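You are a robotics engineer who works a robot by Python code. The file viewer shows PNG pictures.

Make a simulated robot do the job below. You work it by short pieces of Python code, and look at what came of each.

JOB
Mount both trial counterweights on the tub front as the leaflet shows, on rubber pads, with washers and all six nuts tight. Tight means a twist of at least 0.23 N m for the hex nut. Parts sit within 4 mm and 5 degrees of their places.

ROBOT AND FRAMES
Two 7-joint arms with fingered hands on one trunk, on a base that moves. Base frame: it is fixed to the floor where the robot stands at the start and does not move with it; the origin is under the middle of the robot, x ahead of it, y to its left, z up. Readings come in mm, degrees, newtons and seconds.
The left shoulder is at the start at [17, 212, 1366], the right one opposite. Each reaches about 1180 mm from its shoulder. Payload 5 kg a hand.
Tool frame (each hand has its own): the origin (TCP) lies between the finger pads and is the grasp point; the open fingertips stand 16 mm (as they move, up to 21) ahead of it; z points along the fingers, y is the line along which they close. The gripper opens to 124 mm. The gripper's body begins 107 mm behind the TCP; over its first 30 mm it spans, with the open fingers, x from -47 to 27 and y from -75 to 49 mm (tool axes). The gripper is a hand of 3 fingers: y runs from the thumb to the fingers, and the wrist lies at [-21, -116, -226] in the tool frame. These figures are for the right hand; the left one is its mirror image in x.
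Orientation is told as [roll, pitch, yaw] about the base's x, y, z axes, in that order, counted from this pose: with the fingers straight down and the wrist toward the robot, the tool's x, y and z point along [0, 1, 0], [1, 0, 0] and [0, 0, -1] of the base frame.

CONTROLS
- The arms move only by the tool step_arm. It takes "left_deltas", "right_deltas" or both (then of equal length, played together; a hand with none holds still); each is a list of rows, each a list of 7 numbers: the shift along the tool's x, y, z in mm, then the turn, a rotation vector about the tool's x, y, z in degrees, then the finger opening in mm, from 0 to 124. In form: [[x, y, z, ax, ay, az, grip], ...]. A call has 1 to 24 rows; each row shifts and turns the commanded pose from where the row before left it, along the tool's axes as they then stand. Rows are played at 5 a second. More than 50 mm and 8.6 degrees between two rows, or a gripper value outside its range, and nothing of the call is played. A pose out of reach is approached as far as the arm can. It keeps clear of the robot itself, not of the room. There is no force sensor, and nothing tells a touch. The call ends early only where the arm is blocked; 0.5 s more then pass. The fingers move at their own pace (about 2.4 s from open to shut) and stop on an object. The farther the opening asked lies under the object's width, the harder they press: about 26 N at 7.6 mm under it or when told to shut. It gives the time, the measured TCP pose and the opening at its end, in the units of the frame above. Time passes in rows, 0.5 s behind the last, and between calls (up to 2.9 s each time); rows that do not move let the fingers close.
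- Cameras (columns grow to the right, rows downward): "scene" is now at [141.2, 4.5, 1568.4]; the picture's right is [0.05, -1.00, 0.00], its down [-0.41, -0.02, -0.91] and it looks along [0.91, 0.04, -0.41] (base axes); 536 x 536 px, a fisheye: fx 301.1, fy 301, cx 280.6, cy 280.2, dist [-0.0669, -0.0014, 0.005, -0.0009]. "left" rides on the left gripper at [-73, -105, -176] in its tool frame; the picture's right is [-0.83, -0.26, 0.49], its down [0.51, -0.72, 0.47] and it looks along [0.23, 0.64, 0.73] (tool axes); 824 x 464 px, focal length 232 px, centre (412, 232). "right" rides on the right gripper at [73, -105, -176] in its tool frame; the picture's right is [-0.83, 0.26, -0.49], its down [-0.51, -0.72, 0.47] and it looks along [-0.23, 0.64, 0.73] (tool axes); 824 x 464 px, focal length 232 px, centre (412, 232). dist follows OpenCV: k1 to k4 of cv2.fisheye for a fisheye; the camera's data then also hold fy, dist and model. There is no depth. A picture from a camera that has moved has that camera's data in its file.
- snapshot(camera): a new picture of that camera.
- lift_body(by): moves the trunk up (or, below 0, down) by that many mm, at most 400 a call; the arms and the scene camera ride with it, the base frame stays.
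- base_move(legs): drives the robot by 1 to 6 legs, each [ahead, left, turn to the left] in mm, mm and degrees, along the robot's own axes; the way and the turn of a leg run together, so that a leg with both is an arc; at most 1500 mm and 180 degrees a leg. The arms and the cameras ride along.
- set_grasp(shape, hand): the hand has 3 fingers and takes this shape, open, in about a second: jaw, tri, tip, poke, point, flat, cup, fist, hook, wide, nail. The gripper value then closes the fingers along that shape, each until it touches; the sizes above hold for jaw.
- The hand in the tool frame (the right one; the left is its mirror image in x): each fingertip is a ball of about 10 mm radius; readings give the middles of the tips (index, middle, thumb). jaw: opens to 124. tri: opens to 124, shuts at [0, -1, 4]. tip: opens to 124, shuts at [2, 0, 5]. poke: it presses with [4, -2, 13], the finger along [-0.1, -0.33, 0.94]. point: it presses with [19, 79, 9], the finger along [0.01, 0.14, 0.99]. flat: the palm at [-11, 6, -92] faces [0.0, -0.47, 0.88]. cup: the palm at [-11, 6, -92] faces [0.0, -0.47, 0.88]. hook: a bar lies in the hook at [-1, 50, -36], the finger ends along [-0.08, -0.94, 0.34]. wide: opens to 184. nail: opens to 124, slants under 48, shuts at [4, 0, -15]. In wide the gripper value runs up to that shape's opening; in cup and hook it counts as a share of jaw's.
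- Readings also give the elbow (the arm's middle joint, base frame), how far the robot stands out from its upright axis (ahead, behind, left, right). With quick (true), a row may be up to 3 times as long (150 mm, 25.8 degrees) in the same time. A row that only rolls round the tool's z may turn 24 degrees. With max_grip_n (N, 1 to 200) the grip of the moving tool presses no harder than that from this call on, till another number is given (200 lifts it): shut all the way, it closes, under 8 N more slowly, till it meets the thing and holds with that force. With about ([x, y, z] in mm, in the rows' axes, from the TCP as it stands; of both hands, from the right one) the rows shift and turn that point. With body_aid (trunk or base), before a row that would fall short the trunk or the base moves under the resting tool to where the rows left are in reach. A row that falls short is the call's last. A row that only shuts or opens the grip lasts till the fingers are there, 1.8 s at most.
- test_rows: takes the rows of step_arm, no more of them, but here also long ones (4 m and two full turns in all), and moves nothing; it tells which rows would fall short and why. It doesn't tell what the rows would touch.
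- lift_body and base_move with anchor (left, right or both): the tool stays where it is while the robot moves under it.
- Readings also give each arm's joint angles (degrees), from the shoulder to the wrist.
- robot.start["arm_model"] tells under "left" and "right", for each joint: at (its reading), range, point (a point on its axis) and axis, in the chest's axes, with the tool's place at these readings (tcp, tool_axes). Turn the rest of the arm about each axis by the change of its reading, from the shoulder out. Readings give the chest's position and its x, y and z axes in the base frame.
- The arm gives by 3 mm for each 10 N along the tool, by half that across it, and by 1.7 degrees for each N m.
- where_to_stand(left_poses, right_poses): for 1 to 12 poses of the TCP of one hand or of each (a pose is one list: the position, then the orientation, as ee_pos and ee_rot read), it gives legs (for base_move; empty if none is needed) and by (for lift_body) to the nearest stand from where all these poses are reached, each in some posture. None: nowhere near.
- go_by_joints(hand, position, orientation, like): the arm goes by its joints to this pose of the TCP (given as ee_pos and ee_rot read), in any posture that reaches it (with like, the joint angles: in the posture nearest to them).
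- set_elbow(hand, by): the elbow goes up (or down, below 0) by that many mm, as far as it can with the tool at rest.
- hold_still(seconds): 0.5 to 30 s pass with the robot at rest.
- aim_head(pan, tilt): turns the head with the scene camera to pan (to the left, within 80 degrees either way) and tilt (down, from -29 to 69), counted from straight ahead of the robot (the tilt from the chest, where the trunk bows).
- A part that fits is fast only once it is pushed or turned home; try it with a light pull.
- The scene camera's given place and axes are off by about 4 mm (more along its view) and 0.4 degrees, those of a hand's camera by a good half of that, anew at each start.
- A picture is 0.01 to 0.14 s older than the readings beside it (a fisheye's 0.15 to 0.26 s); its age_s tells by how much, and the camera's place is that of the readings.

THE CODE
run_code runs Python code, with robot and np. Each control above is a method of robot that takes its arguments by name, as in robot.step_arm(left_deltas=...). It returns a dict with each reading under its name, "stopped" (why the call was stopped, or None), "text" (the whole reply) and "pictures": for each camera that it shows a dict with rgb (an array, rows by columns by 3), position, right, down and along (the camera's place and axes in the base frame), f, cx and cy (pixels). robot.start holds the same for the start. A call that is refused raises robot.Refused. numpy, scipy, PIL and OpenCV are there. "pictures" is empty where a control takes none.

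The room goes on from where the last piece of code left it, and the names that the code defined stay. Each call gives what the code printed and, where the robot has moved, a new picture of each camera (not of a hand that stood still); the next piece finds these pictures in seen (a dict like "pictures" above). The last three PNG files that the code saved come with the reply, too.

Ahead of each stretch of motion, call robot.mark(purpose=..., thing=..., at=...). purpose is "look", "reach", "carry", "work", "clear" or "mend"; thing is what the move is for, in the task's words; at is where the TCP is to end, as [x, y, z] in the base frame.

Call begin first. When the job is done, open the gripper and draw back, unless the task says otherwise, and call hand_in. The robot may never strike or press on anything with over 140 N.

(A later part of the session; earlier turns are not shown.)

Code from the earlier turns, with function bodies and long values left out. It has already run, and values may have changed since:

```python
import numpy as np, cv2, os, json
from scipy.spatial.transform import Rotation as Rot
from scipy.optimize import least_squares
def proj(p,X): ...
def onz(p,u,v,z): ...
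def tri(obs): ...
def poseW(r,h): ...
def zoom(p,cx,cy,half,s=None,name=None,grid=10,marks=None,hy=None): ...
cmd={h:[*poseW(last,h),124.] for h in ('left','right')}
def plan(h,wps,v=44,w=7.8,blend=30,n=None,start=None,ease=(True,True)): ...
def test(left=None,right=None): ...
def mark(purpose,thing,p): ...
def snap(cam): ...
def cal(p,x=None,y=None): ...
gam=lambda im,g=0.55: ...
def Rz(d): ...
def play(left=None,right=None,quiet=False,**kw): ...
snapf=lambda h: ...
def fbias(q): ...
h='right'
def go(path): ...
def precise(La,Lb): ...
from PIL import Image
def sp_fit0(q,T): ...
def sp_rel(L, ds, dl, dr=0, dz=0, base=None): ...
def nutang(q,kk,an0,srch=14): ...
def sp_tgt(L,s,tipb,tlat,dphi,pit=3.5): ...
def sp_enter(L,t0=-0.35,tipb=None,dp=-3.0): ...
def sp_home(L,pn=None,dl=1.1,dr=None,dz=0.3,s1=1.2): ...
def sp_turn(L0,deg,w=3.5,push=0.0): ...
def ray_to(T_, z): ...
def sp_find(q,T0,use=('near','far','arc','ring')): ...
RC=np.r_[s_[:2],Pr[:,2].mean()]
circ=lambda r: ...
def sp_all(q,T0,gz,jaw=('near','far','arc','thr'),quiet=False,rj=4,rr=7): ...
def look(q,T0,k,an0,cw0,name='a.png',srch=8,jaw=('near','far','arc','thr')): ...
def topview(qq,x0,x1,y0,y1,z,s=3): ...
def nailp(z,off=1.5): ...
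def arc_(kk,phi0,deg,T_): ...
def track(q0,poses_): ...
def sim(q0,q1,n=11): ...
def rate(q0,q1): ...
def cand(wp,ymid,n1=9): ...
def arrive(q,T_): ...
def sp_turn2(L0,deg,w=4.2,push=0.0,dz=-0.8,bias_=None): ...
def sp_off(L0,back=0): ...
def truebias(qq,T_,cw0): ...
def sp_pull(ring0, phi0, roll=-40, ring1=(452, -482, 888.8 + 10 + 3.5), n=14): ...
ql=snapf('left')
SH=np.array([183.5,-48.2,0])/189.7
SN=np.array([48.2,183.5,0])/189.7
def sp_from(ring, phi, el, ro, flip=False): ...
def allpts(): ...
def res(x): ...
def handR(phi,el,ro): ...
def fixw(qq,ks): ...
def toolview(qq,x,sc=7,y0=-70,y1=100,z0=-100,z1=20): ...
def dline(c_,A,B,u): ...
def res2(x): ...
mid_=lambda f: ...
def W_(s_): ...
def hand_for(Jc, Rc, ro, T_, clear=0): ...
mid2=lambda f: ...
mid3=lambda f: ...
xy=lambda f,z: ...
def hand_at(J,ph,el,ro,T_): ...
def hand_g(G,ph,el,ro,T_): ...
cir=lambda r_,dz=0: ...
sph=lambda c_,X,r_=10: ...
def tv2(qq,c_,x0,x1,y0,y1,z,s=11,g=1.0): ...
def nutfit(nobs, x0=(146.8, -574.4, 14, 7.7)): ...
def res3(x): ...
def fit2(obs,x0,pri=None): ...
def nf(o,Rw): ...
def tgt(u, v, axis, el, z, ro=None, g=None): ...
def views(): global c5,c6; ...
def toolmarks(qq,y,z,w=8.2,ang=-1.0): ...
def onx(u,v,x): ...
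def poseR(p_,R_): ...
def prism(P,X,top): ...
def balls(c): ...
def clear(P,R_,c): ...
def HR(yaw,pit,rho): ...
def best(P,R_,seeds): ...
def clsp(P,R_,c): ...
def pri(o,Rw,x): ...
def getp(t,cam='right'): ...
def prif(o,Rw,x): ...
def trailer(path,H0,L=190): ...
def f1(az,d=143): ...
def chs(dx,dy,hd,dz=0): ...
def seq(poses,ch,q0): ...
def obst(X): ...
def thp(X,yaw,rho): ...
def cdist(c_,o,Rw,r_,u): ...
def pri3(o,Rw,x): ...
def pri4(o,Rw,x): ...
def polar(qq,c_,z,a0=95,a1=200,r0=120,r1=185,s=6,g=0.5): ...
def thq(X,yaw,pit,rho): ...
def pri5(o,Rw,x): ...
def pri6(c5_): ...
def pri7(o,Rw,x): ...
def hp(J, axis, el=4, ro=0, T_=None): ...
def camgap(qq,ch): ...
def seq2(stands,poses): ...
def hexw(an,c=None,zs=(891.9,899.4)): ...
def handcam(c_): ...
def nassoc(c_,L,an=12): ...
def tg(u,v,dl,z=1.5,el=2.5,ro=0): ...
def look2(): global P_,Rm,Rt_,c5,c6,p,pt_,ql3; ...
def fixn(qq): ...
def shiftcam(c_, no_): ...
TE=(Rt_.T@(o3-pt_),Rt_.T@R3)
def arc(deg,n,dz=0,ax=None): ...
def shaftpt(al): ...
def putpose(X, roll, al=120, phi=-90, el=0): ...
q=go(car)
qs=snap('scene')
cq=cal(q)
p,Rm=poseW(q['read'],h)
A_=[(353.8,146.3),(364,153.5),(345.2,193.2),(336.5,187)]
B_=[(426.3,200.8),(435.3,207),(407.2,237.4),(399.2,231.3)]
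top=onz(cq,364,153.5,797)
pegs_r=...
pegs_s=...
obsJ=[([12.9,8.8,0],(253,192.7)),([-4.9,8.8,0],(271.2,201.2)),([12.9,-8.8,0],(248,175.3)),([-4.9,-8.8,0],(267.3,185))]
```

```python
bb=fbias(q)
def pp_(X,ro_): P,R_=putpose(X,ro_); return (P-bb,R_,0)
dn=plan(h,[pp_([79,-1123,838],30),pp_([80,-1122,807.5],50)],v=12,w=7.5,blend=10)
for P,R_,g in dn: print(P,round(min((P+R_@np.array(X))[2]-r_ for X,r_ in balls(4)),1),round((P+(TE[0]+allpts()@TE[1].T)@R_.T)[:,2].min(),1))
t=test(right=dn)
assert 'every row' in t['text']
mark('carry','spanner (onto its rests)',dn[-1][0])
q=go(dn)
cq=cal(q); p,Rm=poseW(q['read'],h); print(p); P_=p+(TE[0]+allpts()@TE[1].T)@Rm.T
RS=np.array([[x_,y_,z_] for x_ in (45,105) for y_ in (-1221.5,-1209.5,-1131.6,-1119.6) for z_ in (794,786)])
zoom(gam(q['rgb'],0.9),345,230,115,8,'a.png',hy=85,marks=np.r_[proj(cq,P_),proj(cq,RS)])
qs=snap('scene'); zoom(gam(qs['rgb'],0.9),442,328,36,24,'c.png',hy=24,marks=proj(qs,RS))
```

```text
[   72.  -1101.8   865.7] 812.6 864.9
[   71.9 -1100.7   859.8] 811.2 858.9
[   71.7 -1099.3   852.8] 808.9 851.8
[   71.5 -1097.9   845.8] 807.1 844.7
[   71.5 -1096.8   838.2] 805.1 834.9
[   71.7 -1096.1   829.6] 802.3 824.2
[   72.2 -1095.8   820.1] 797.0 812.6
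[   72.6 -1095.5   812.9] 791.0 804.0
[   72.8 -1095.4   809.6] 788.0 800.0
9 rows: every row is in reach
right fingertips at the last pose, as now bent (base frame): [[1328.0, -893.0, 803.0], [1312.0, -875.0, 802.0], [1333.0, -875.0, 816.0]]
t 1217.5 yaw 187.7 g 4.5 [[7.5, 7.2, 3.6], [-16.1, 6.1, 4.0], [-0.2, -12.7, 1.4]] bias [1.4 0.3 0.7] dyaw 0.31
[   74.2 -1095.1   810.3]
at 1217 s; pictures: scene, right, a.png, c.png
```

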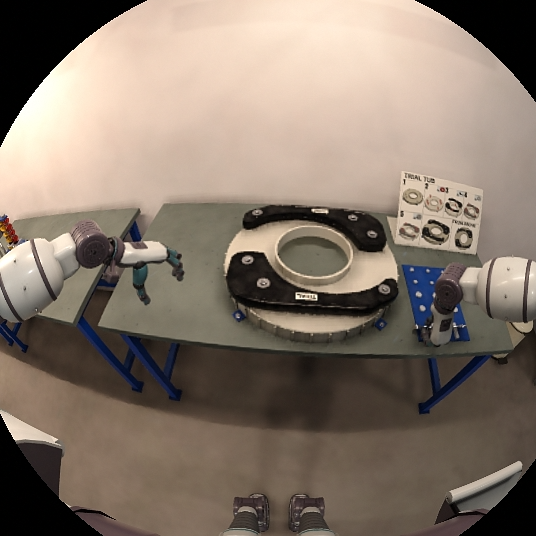

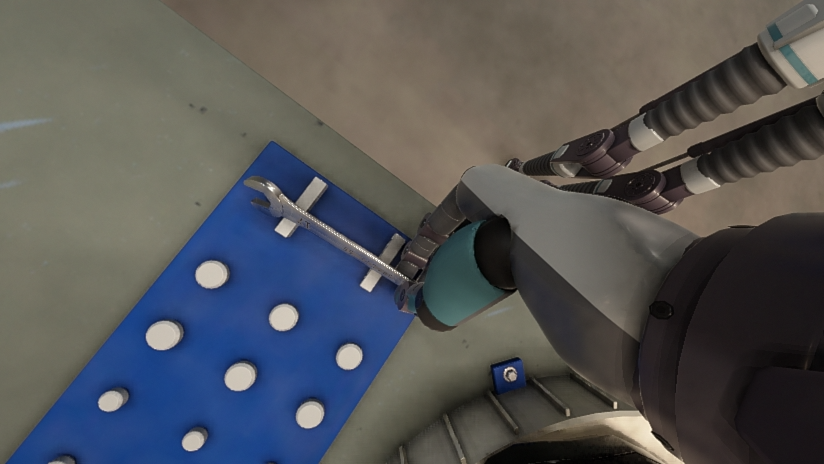

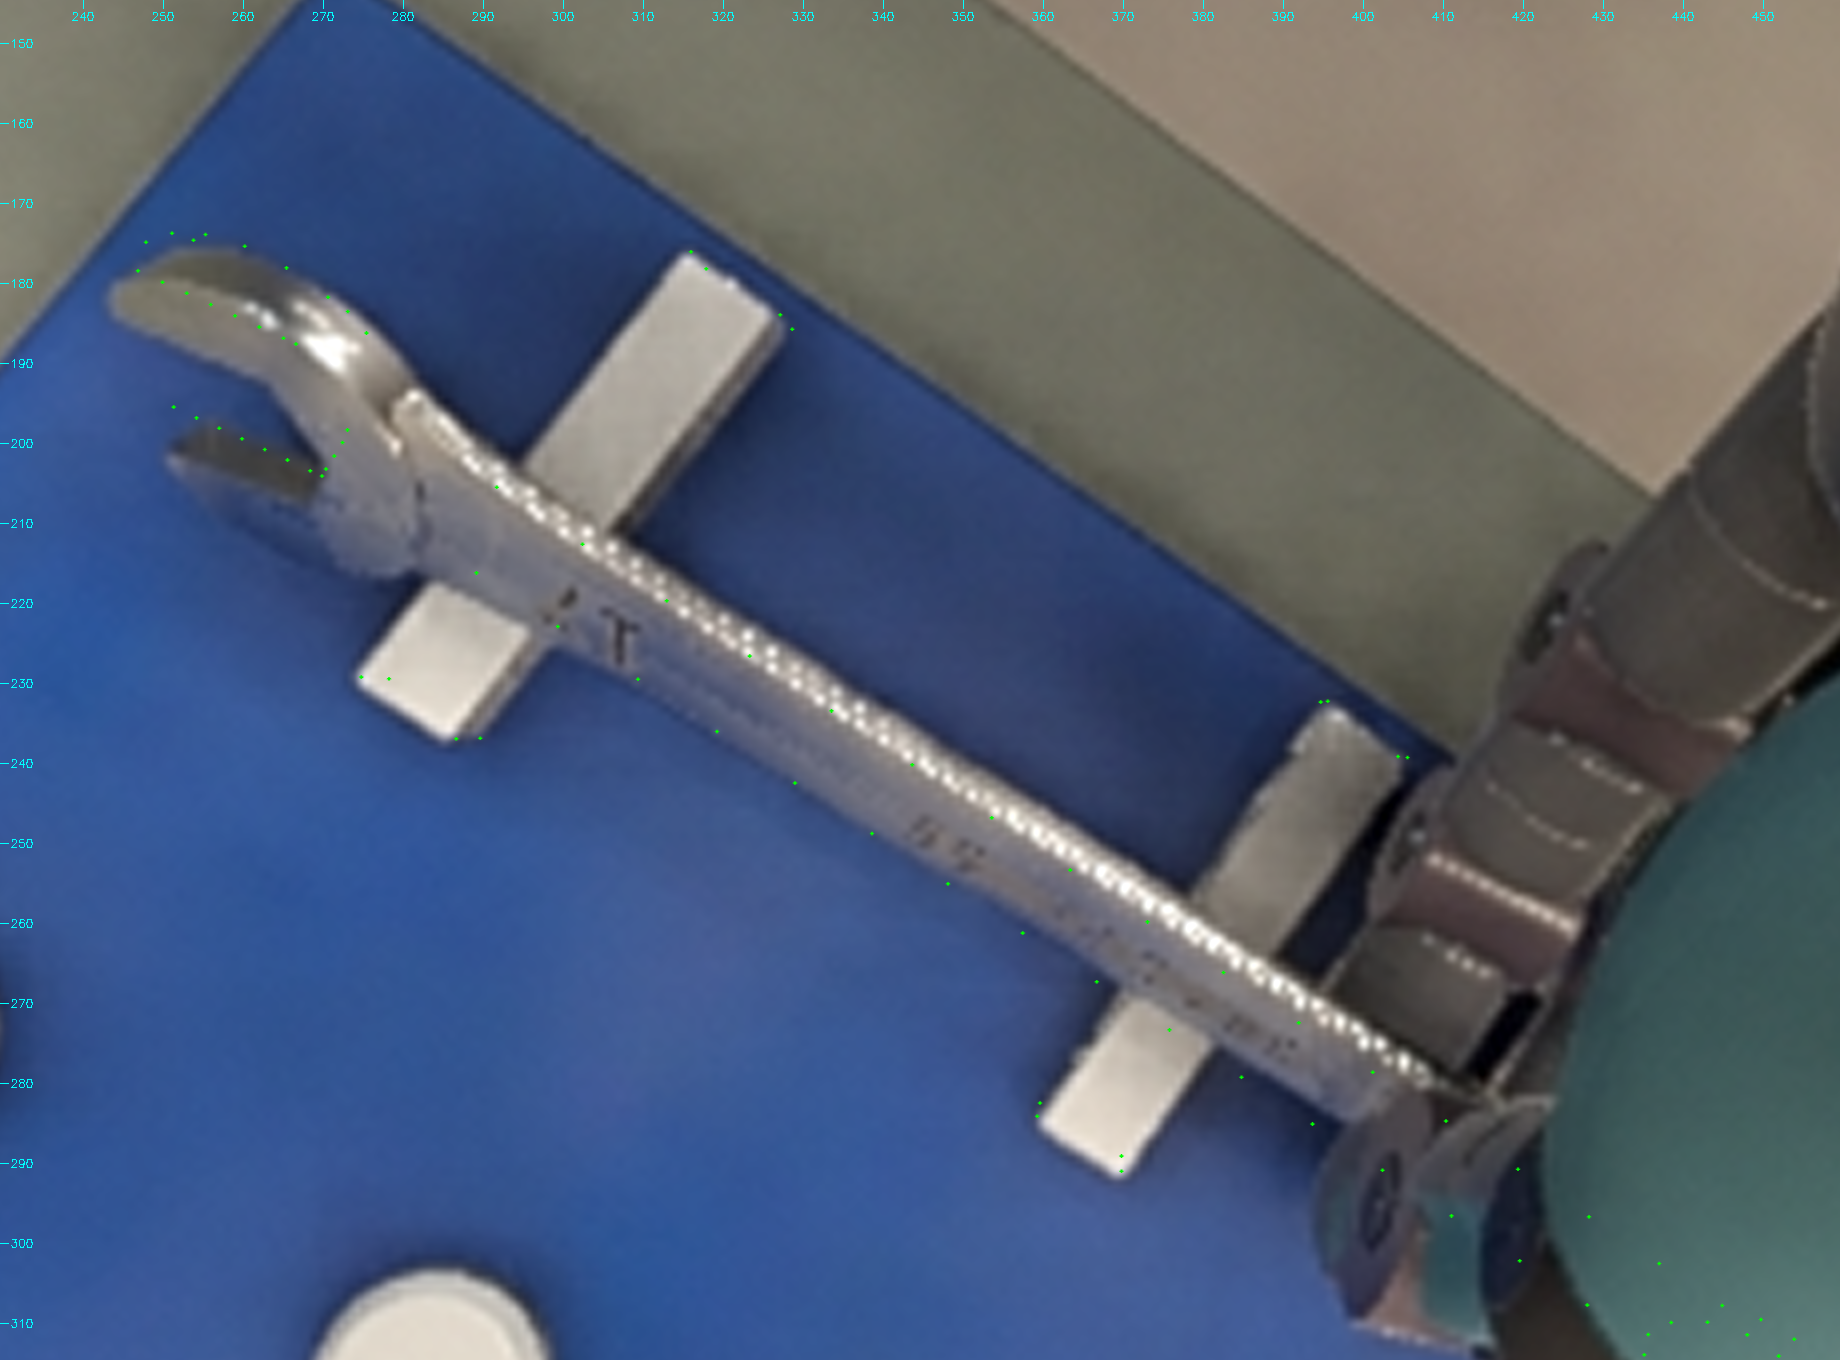

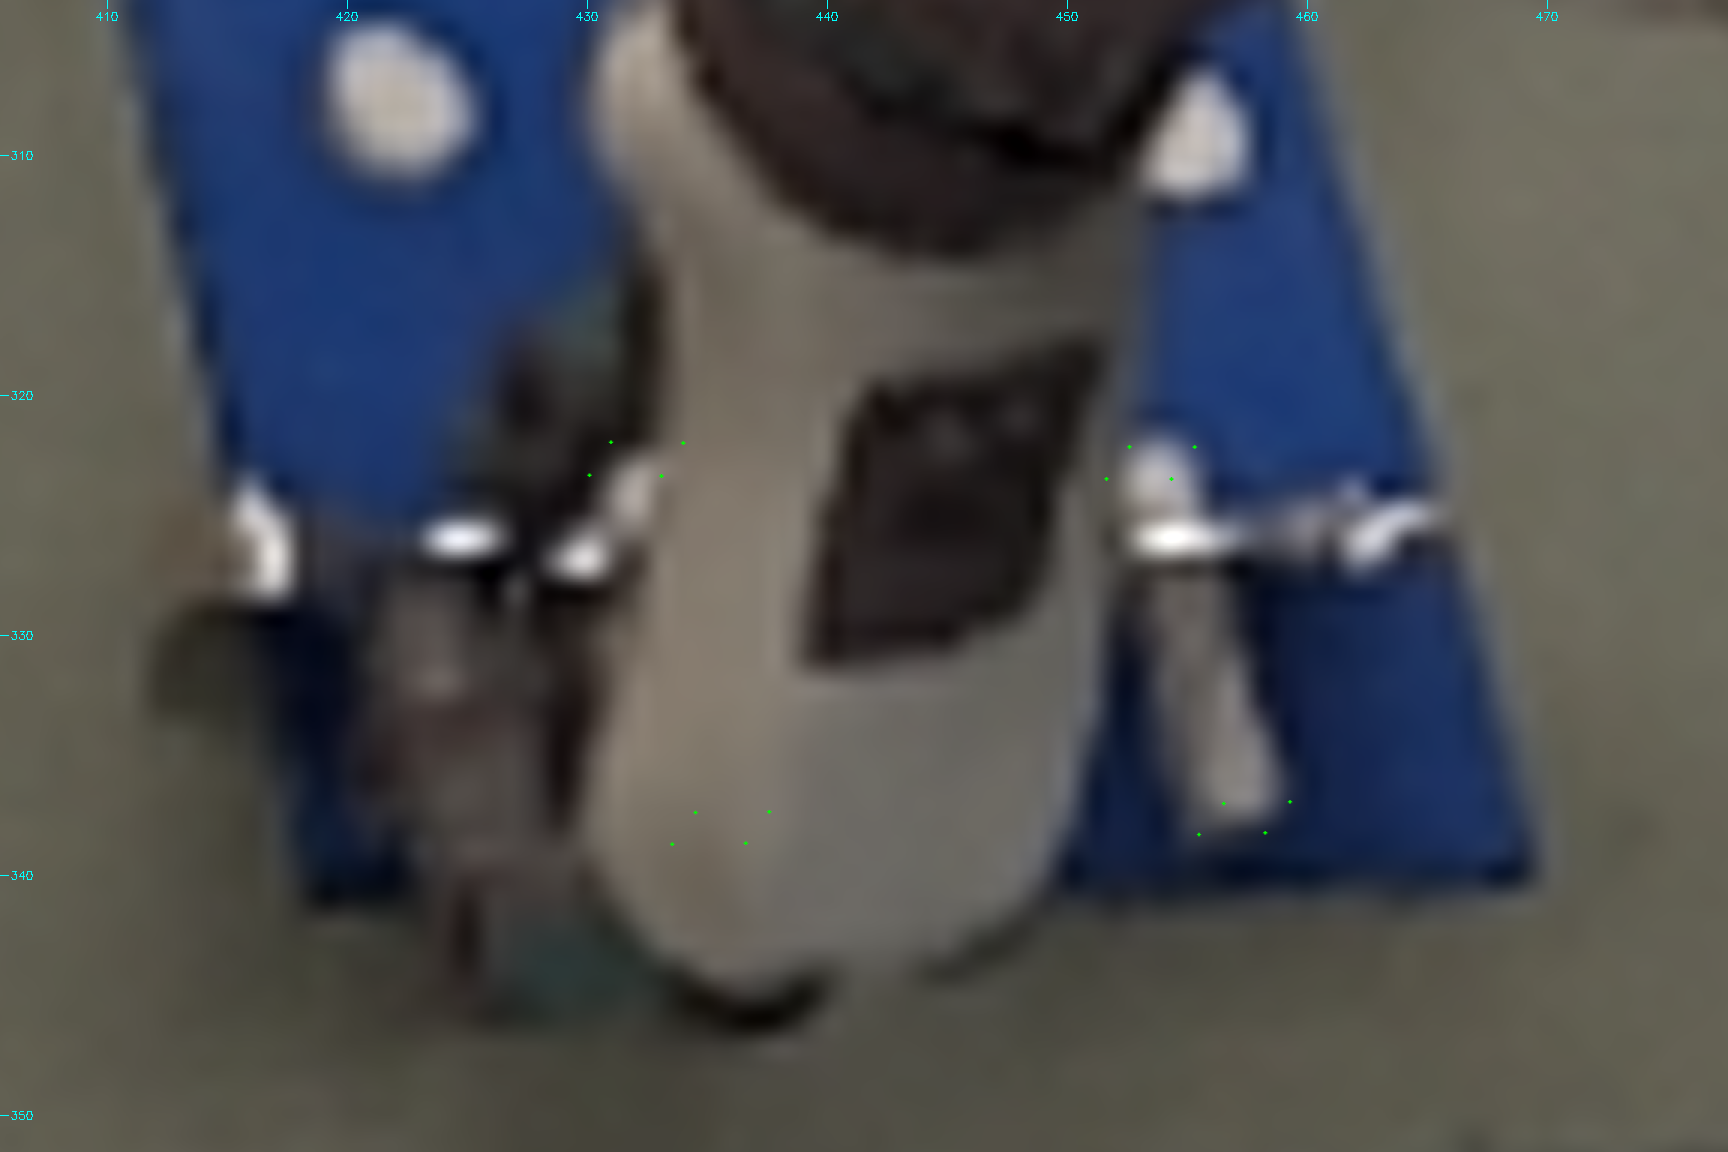

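```python
zoom(gam(q['rgb'],0.8),275,202,40,22,'b.png',hy=32)
obsJ=[([12.9,8.8,0],(250.6,202)),([-4.9,8.8,0],(269,207.8)),([12.9,-8.8,0],(243.7,184)),([-4.9,-8.8,0],(263.3,192.7))]
g0=shaftpt(147); gs=-SH*147+np.array([0,0,-3.0])
def mk_(x):
    R_=Rot.from_rotvec(x[:3],degrees=True).as_matrix()@TE[1]; return g0+x[3:]-R_@gs,R_
def f_(x):
    o,R_=mk_(x); return np.r_[np.concatenate([proj(cq,p+Rm@(o+R_@np.array(X)))-u for X,u in obsJ])/0.5,x[:3]/[8,4,2],x[3:]/[2,0.7,2]]
s_=least_squares(f_,np.zeros(6)); o_,Rr_=mk_(s_.x); print(s_.x,s_.fun[:8]*0.5)
Rs_=Rm@Rr_@np.stack([SH,SN,[0,0,1]],1); print('tilt',np.degrees(np.arccos(Rs_[2,2])),'dir',Rs_[:,0].round(3).tolist())
for al in (0,27,120,147,190): print(al,p+Rm@(o_+Rr_@(-SH*al+np.array([0,0,-3.0]))))
print([(p+Rm@np.array(t_)).round(1) for t_ in q['read']['right_fingertips']])
A2=[(315.2,176),(326.5,184.2),(285.3,237.6),(274,229.8)]
for a_,b2 in zip(A_,A2): print(tri([(cal(q),*b2)]+[(c_,*a_) for c_ in [cq_old]])[0]) if 'cq_old' in globals() else print([onz(cq,*b2,z_).round(1) for z_ in (794,797)])
```

```text
[-2.4 -3.1 -1.   0.4  0.2 -2.1] [-0.1 -1.2 -0.5  0.8  0.5  0.5  0.1 -0. ]
tilt 52.843560047676384 dir [0.045, -0.999, -0.03]
0 [   85.6 -1240.8   805. ]
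27 [   84.4 -1213.9   805.8]
120 [   80.2 -1121.    808.6]
147 [   79.  -1094.    809.4]
190 [   77.1 -1051.1   810.7]
[array([   71. , -1103.5,   803.9]), array([   70.3, -1079.9,   802.1]), array([   85.3, -1093.5,   816.4])]
[array([   45.4, -1222. ,   794. ]), array([   45.6, -1221. ,   797. ])]
[array([   45.6, -1209.7,   794. ]), array([   45.8, -1208.9,   797. ])]
[array([  106.1, -1209.9,   794. ]), array([  105.6, -1209.1,   797. ])]
[array([  105.8, -1221.6,   794. ]), array([  105.2, -1220.6,   797. ])]
at 1217 s; pictures: b.png
```

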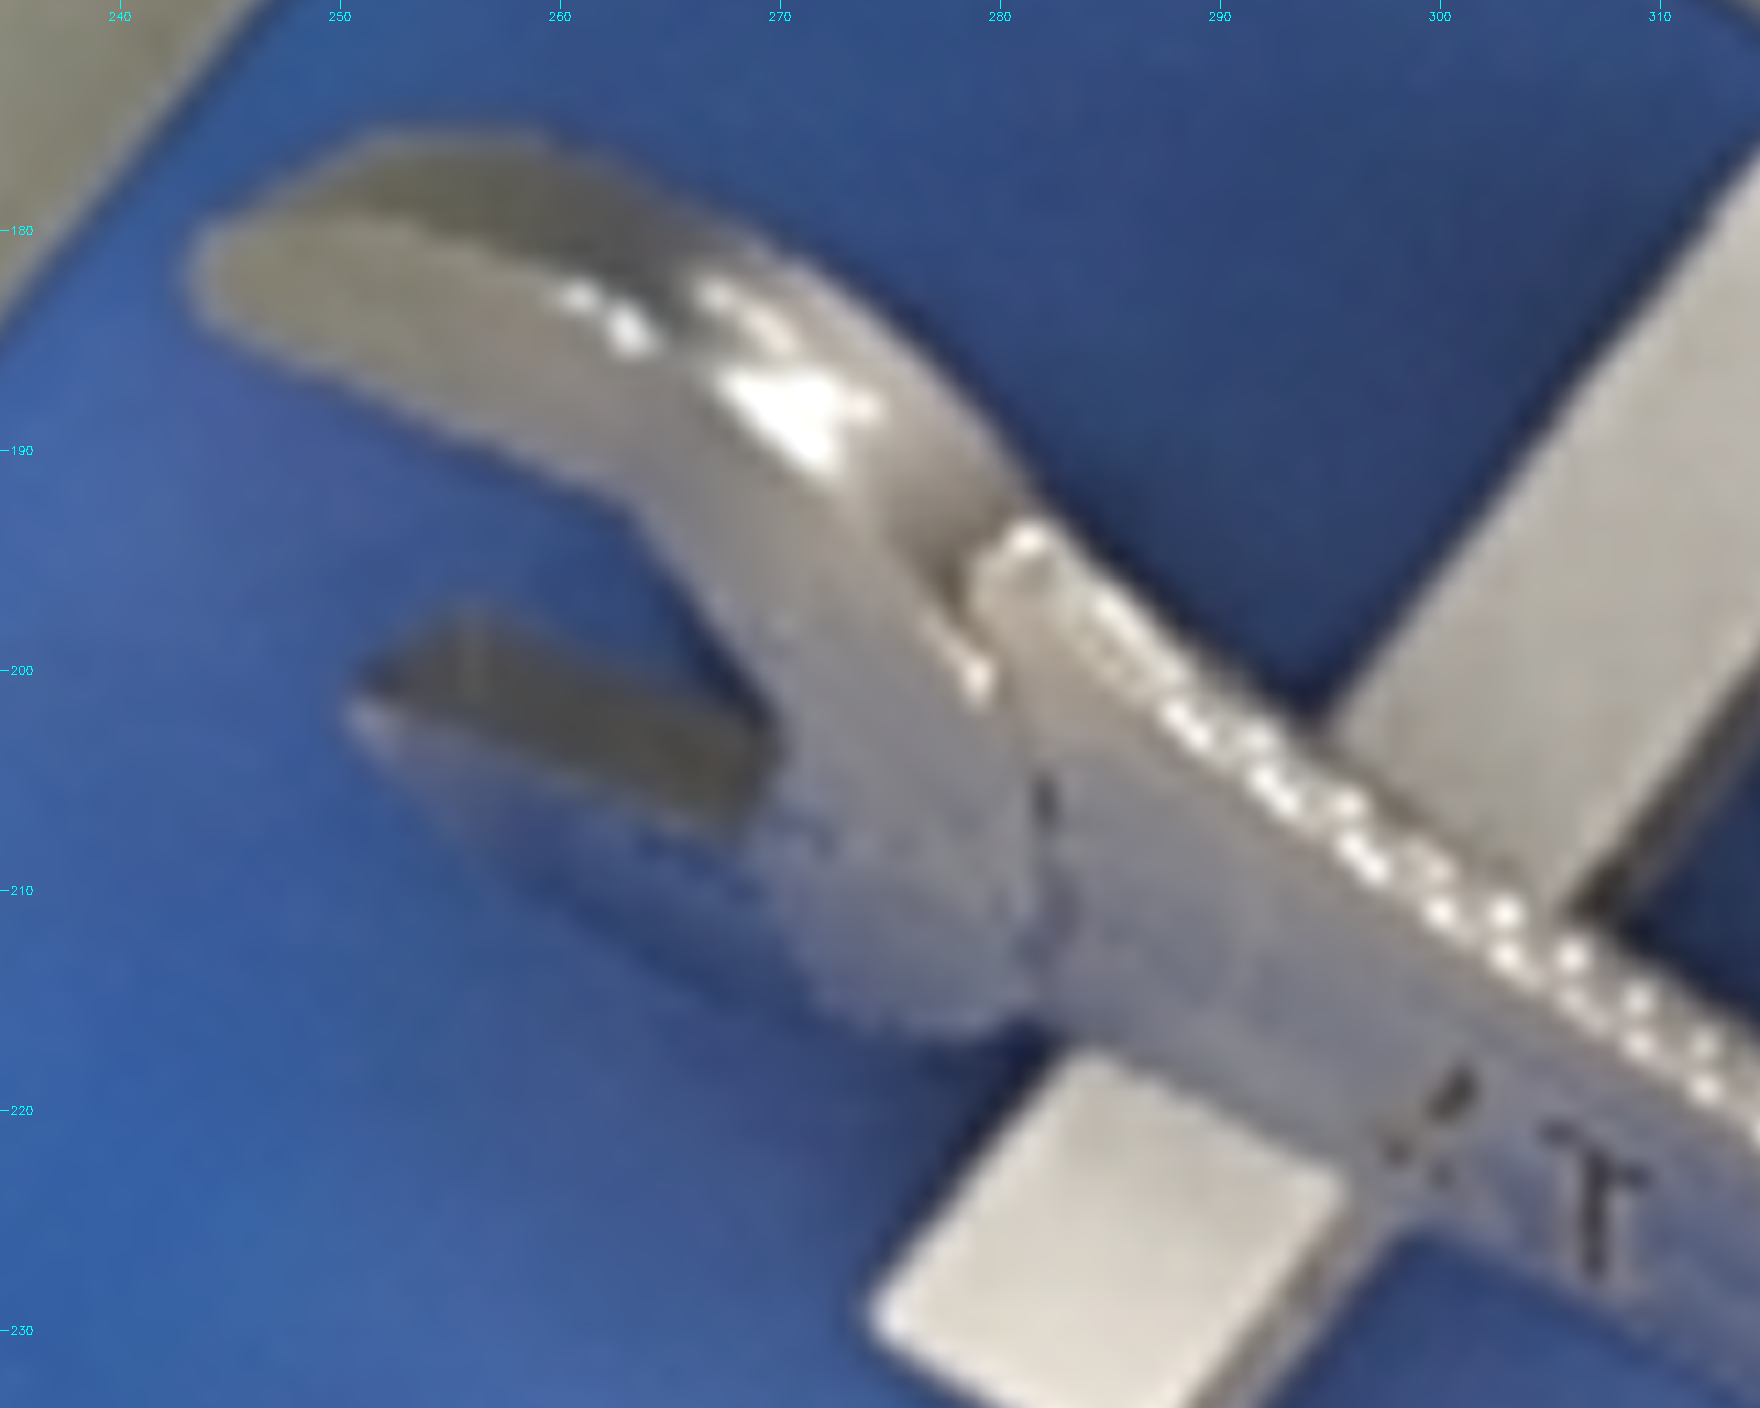

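```python
P0,R0_,_=cmd[h]
rel=[[P0+[0,0,-2.2],R0_,0],[P0+[0,0,-3.8],R0_,0],[P0+[0,0,-4.0],R0_,0]]
for g_,dx in ((7,0),(12,-0.5),(18,-1.5),(25,-3),(32,-5),(38,-7)):
    rel.append([P0+[dx,0,-4.0+max(g_-4,0)*0.5*0.62],R0_,g_])
up=plan(h,[(rel[-1][0]+[-14,0,30],R0_,46),(np.array([-20,-1090,950.]),R0_,70)],v=34,blend=20,start=rel[-1])
for P,R_,g in rel+up: print(P,round(g),round(min((P+R_@np.array(X))[2]-r_ for X,r_ in balls(max(g,4))),1))
t=test(right=rel+up); assert 'every row' in t['text']
mark('carry','spanner (onto its rests)',rel[2][0]); play(right=rel[:3],quiet=True)
mark('clear','spanner',up[-1][0])
q=go(rel[3:]+up)
cq=cal(q); u=proj(cq,np.array([78,-1150,798.])); zoom(gam(q['rgb'],0.9),u[0],u[1],90,10,'a.png',hy=70)
qs=snap('scene'); zoom(gam(qs['rgb'],0.9),442,328,36,24,'c.png',hy=24)
```

```text
[   72.8 -1095.4   807.4] 0 785.8
[   72.8 -1095.4   805.8] 0 784.2
[   72.8 -1095.4   805.6] 0 784.0
[   72.8 -1095.4   806.5] 7 784.0
[   72.3 -1095.4   808.1] 12 784.1
[   71.3 -1095.4   809.9] 18 784.3
[   69.8 -1095.4   812.1] 25 784.4
[   67.8 -1095.4   814.3] 32 784.6
[   65.8 -1095.4   816.1] 38 784.7
[   60.2 -1095.4   828.1] 41 795.9
[   48.4 -1095.1   850.3] 47 816.4
[   32.  -1093.9   874.8] 53 839.2
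[   15.2 -1092.6   899. ] 58 861.9
[   -1.6 -1091.4   923.3] 64 884.5
[  -14.1 -1090.4   941.5] 68 901.5
[  -20. -1090.   950.] 70 909.5
16 rows: every row is in reach
right fingertips at the last pose, as now bent (base frame): [[1255.0, -949.0, 944.0], [1238.0, -932.0, 943.0], [1259.0, -932.0, 956.0]]
t 1221.4 yaw 187.7 g 66.8 [[8.8, 42.5, 5.1], [-15.2, 42.9, 5.2], [-0.5, -47.0, 4.1]] bias [ 0.7 -1.5  1. ] dyaw 0.17
at 1221 s; pictures: scene, right, a.png, c.png
```

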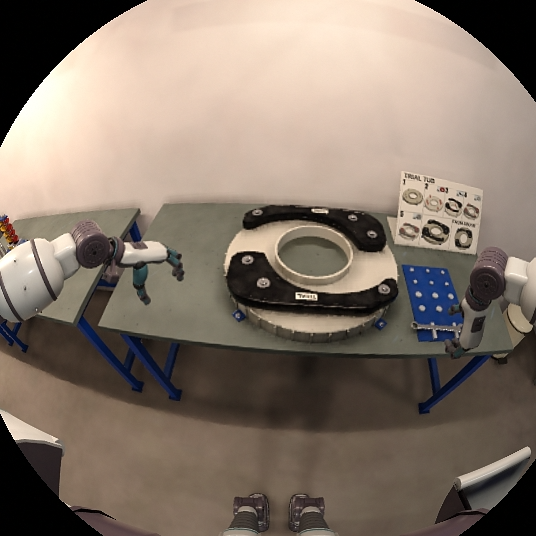

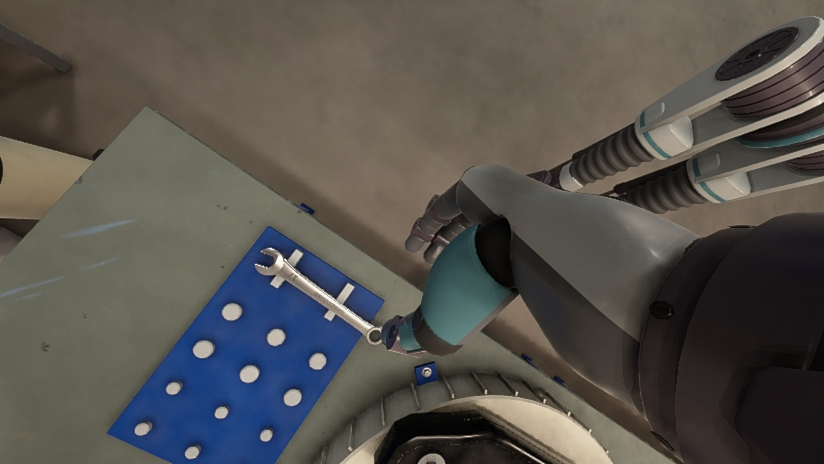

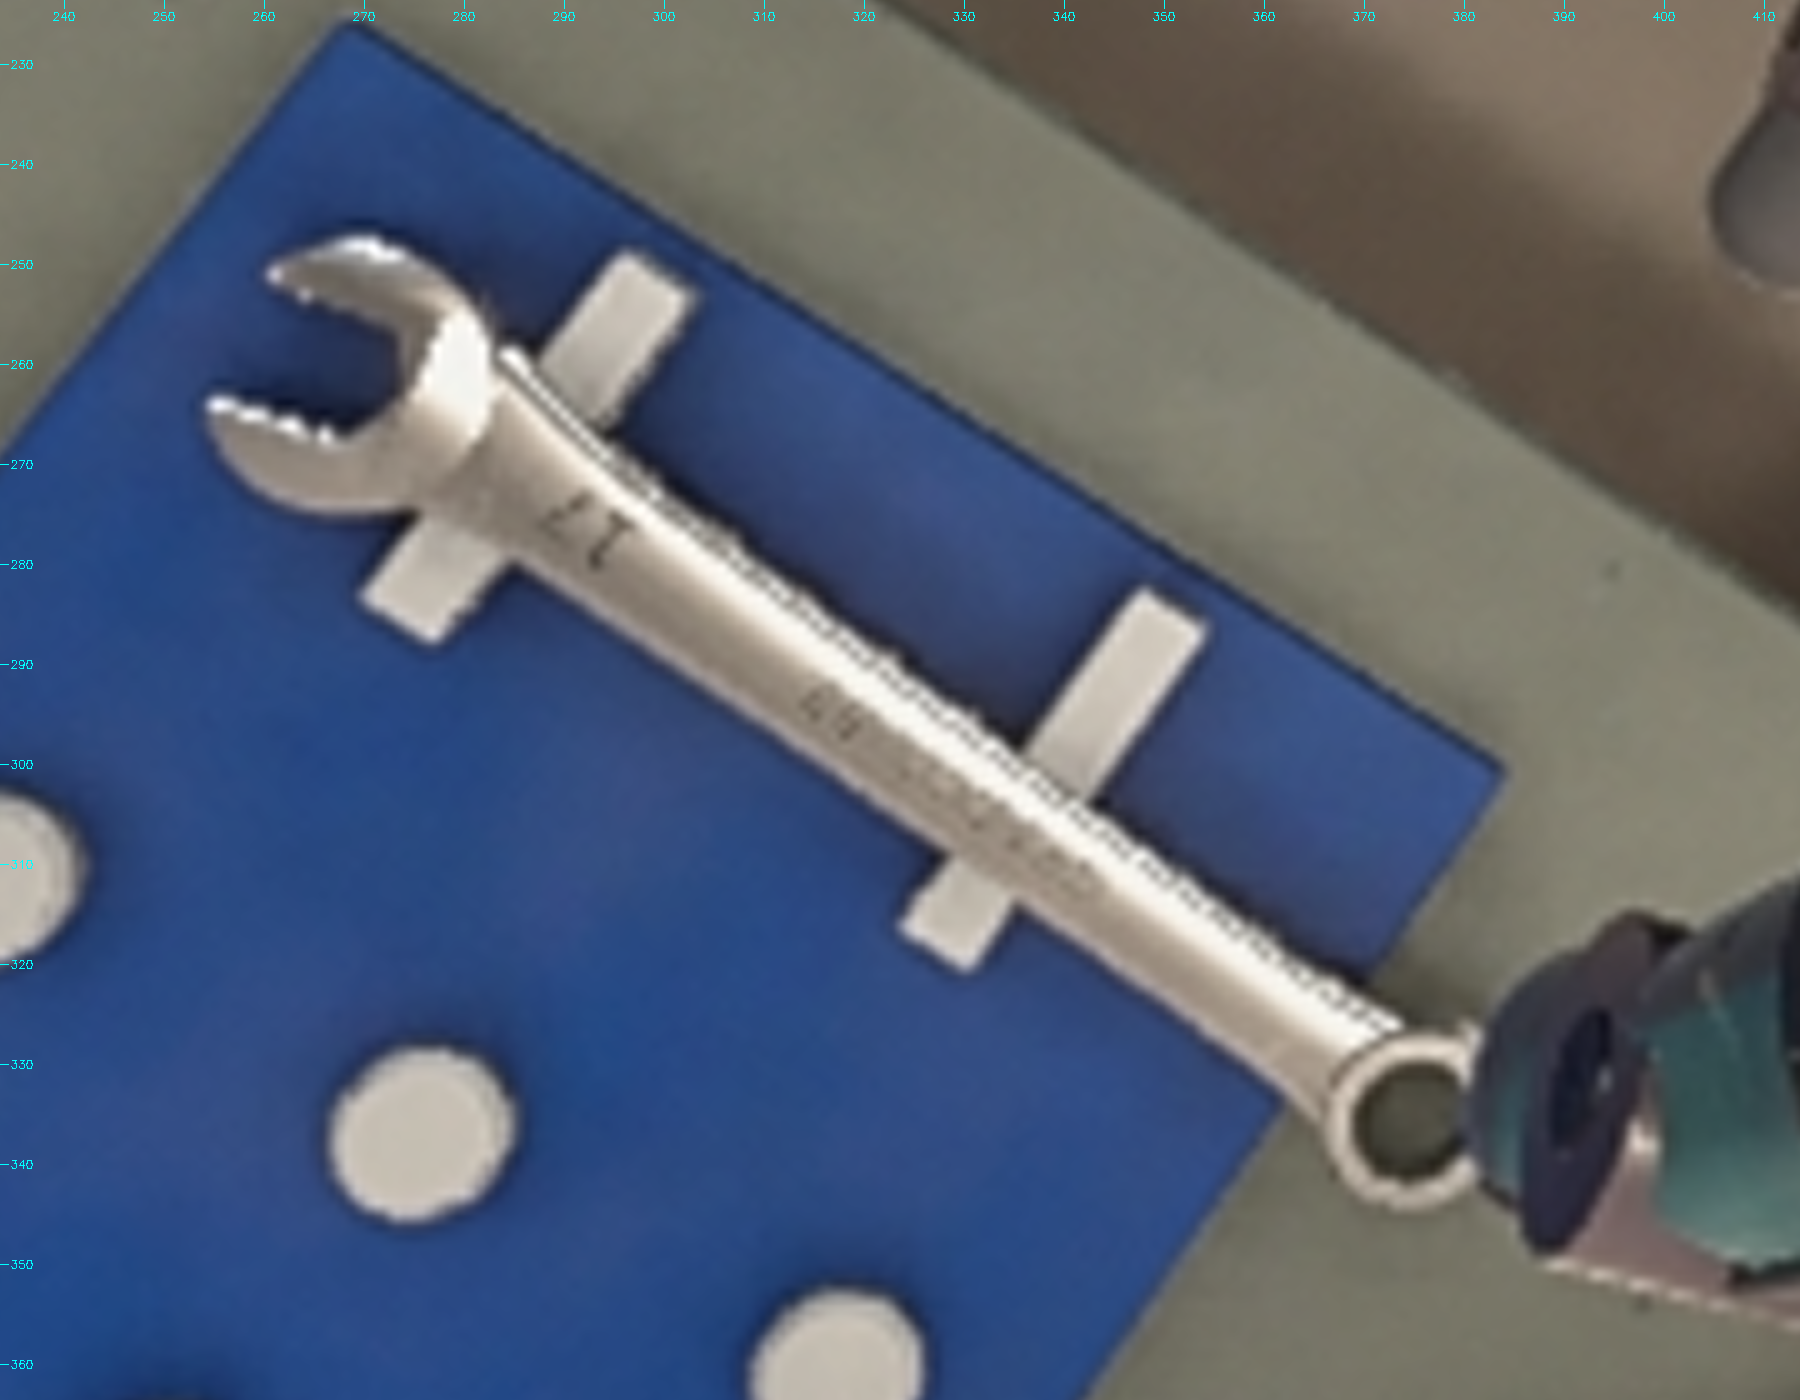

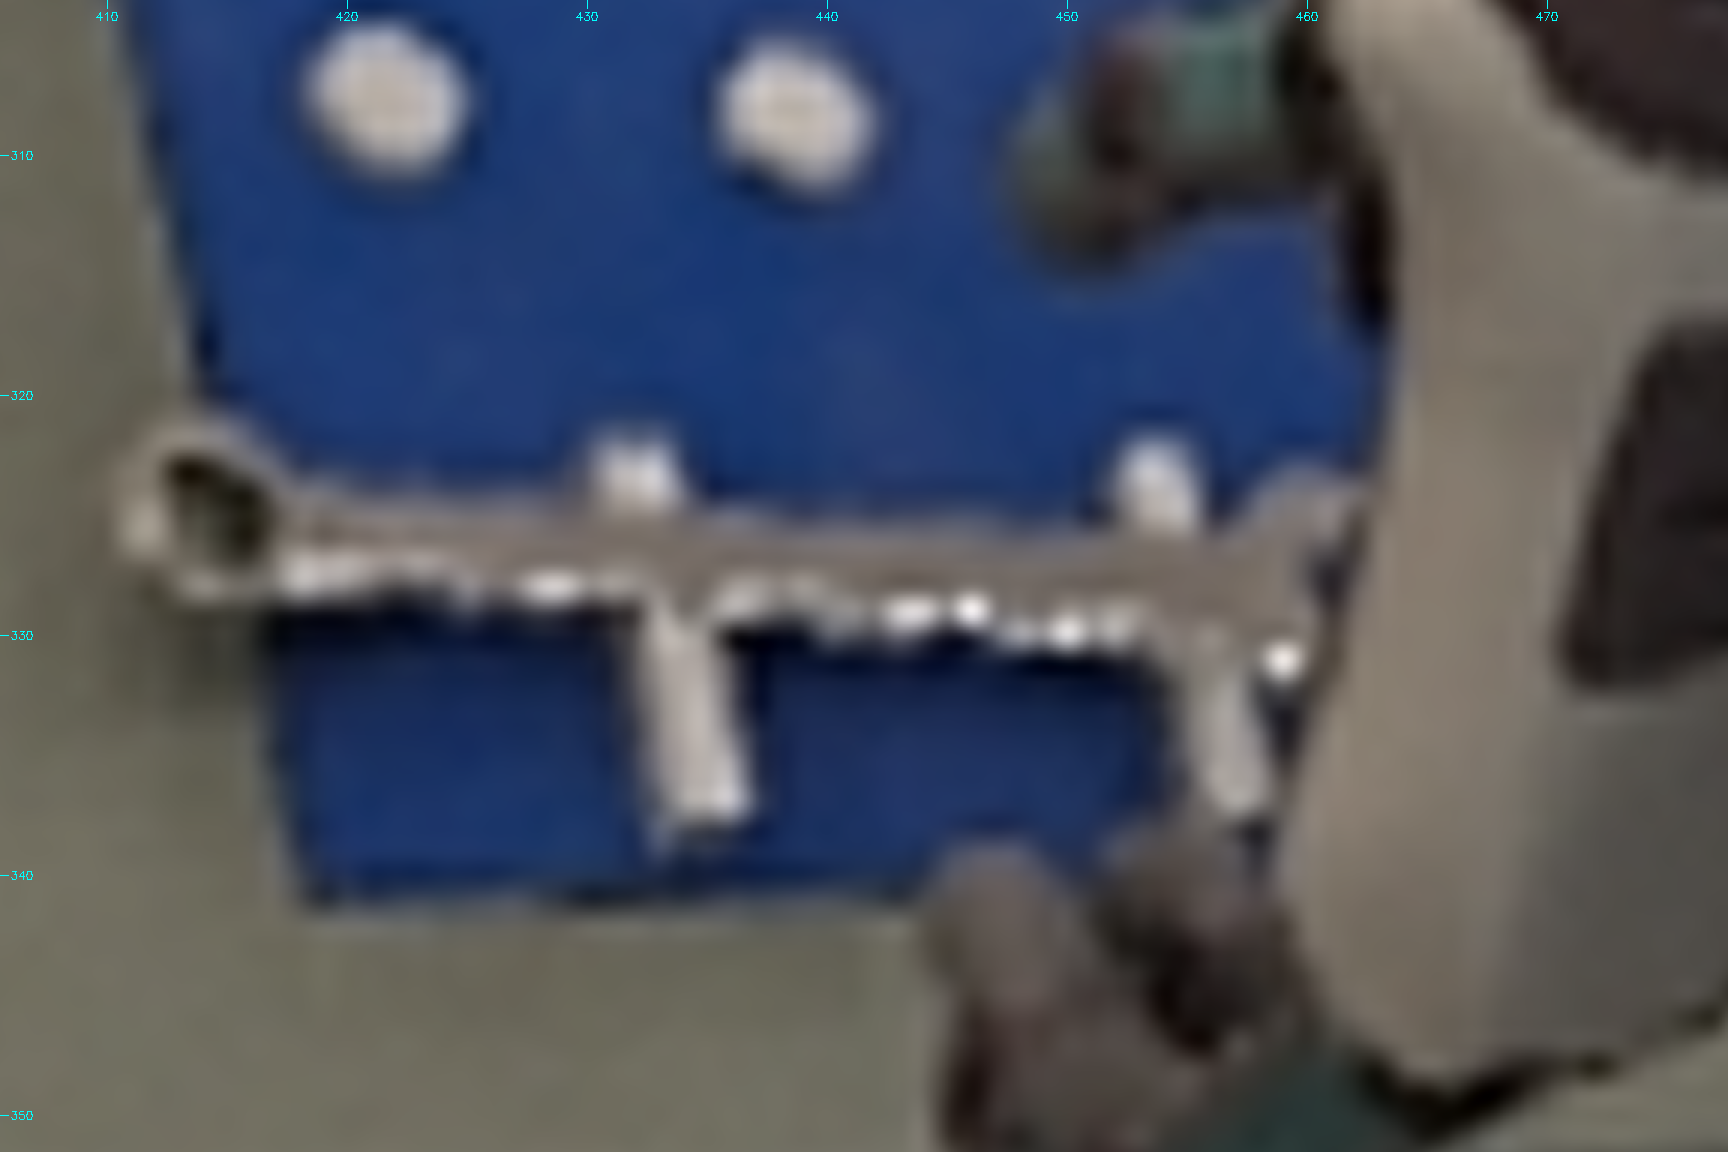

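```python
tp=[onz(cq,*u,801) for u in ((260.5,251.5),(254.3,263.7))]; ring=onz(cq,374.5,335.8,802.5); mid=(tp[0]+tp[1])/2
d_=mid-ring; print('tips',mid,'ring',ring,'dir',np.degrees(np.arctan2(d_[1],d_[0])))
print('first place: ring',np.array([76.6,-1264.4,802.8])+Rz(-75)@RC)
qs=snapf('scene'); zoom(gam(qs['rgb'],0.7),312,272,100,9,'a.png',hy=76)
zoom(gam(qs['rgb'],0.9),440,212,52,17,'b.png',hy=46)
ql=snapf('left'); Image.fromarray(gam(ql['rgb'],0.75)).resize((1648,928),Image.BICUBIC).save('c.png')
print(qs['read']['left_grip_width'],qs['read']['right_grip_width'])
```

```text
tips [   82.5 -1253.9   801. ] ring [   88.5 -1051.9   802.5] dir -91.70859927744549
first place: ring [   75.7 -1074.7   804.3]
Traceback (most recent call last):
  File "code535", line 4, in <module>
    qs=snapf('scene'); zoom(gam(qs['rgb'],0.7),312,272,100,9,'a.png',hy=76)
  File "code126", line 14, in <lambda>
    snapf=lambda h:fuse(snap(h))
                   ~~~~^^^^^^^^^
  File "code126", line 10, in fuse
    h=q['cam']; p1,R1=poseW(q['read'],h); M=np.stack([q['right'],q['down'],q['along']],1); R2=Rot.from_matrix(M).as_matrix()@MOUNT[h][1].T
                      ~~~~~^^^^^^^^^^^^^
  File "code7", line 12, in poseW
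    def poseW(r,h): return toW(r[h+'_ee_pos']), RW.T@rpy2R(r[h+'_ee_rot'])
                               ~^^^^^^^^^^^^^
KeyError: 'scene_ee_pos'
at 1221 s; pictures: none, as the robot has not moved
```

```python
qs=snap('scene'); zoom(gam(qs['rgb'],0.7),312,272,100,9,'a.png',hy=76)
zoom(gam(qs['rgb'],0.9),440,212,52,17,'b.png',hy=46)
ql=snapf('left'); cv2.imwrite('c.png',cv2.resize(np.ascontiguousarray(gam(ql['rgb'],0.75)[0:260,250:640,::-1]),None,fx=4.5,fy=4.5,interpolation=cv2.INTER_CUBIC))
print(ql['read']['left_grip_width'],ql['read']['right_grip_width'])
```

```text
89.8 66.8
at 1221 s; pictures: a.png, b.png, c.png
```

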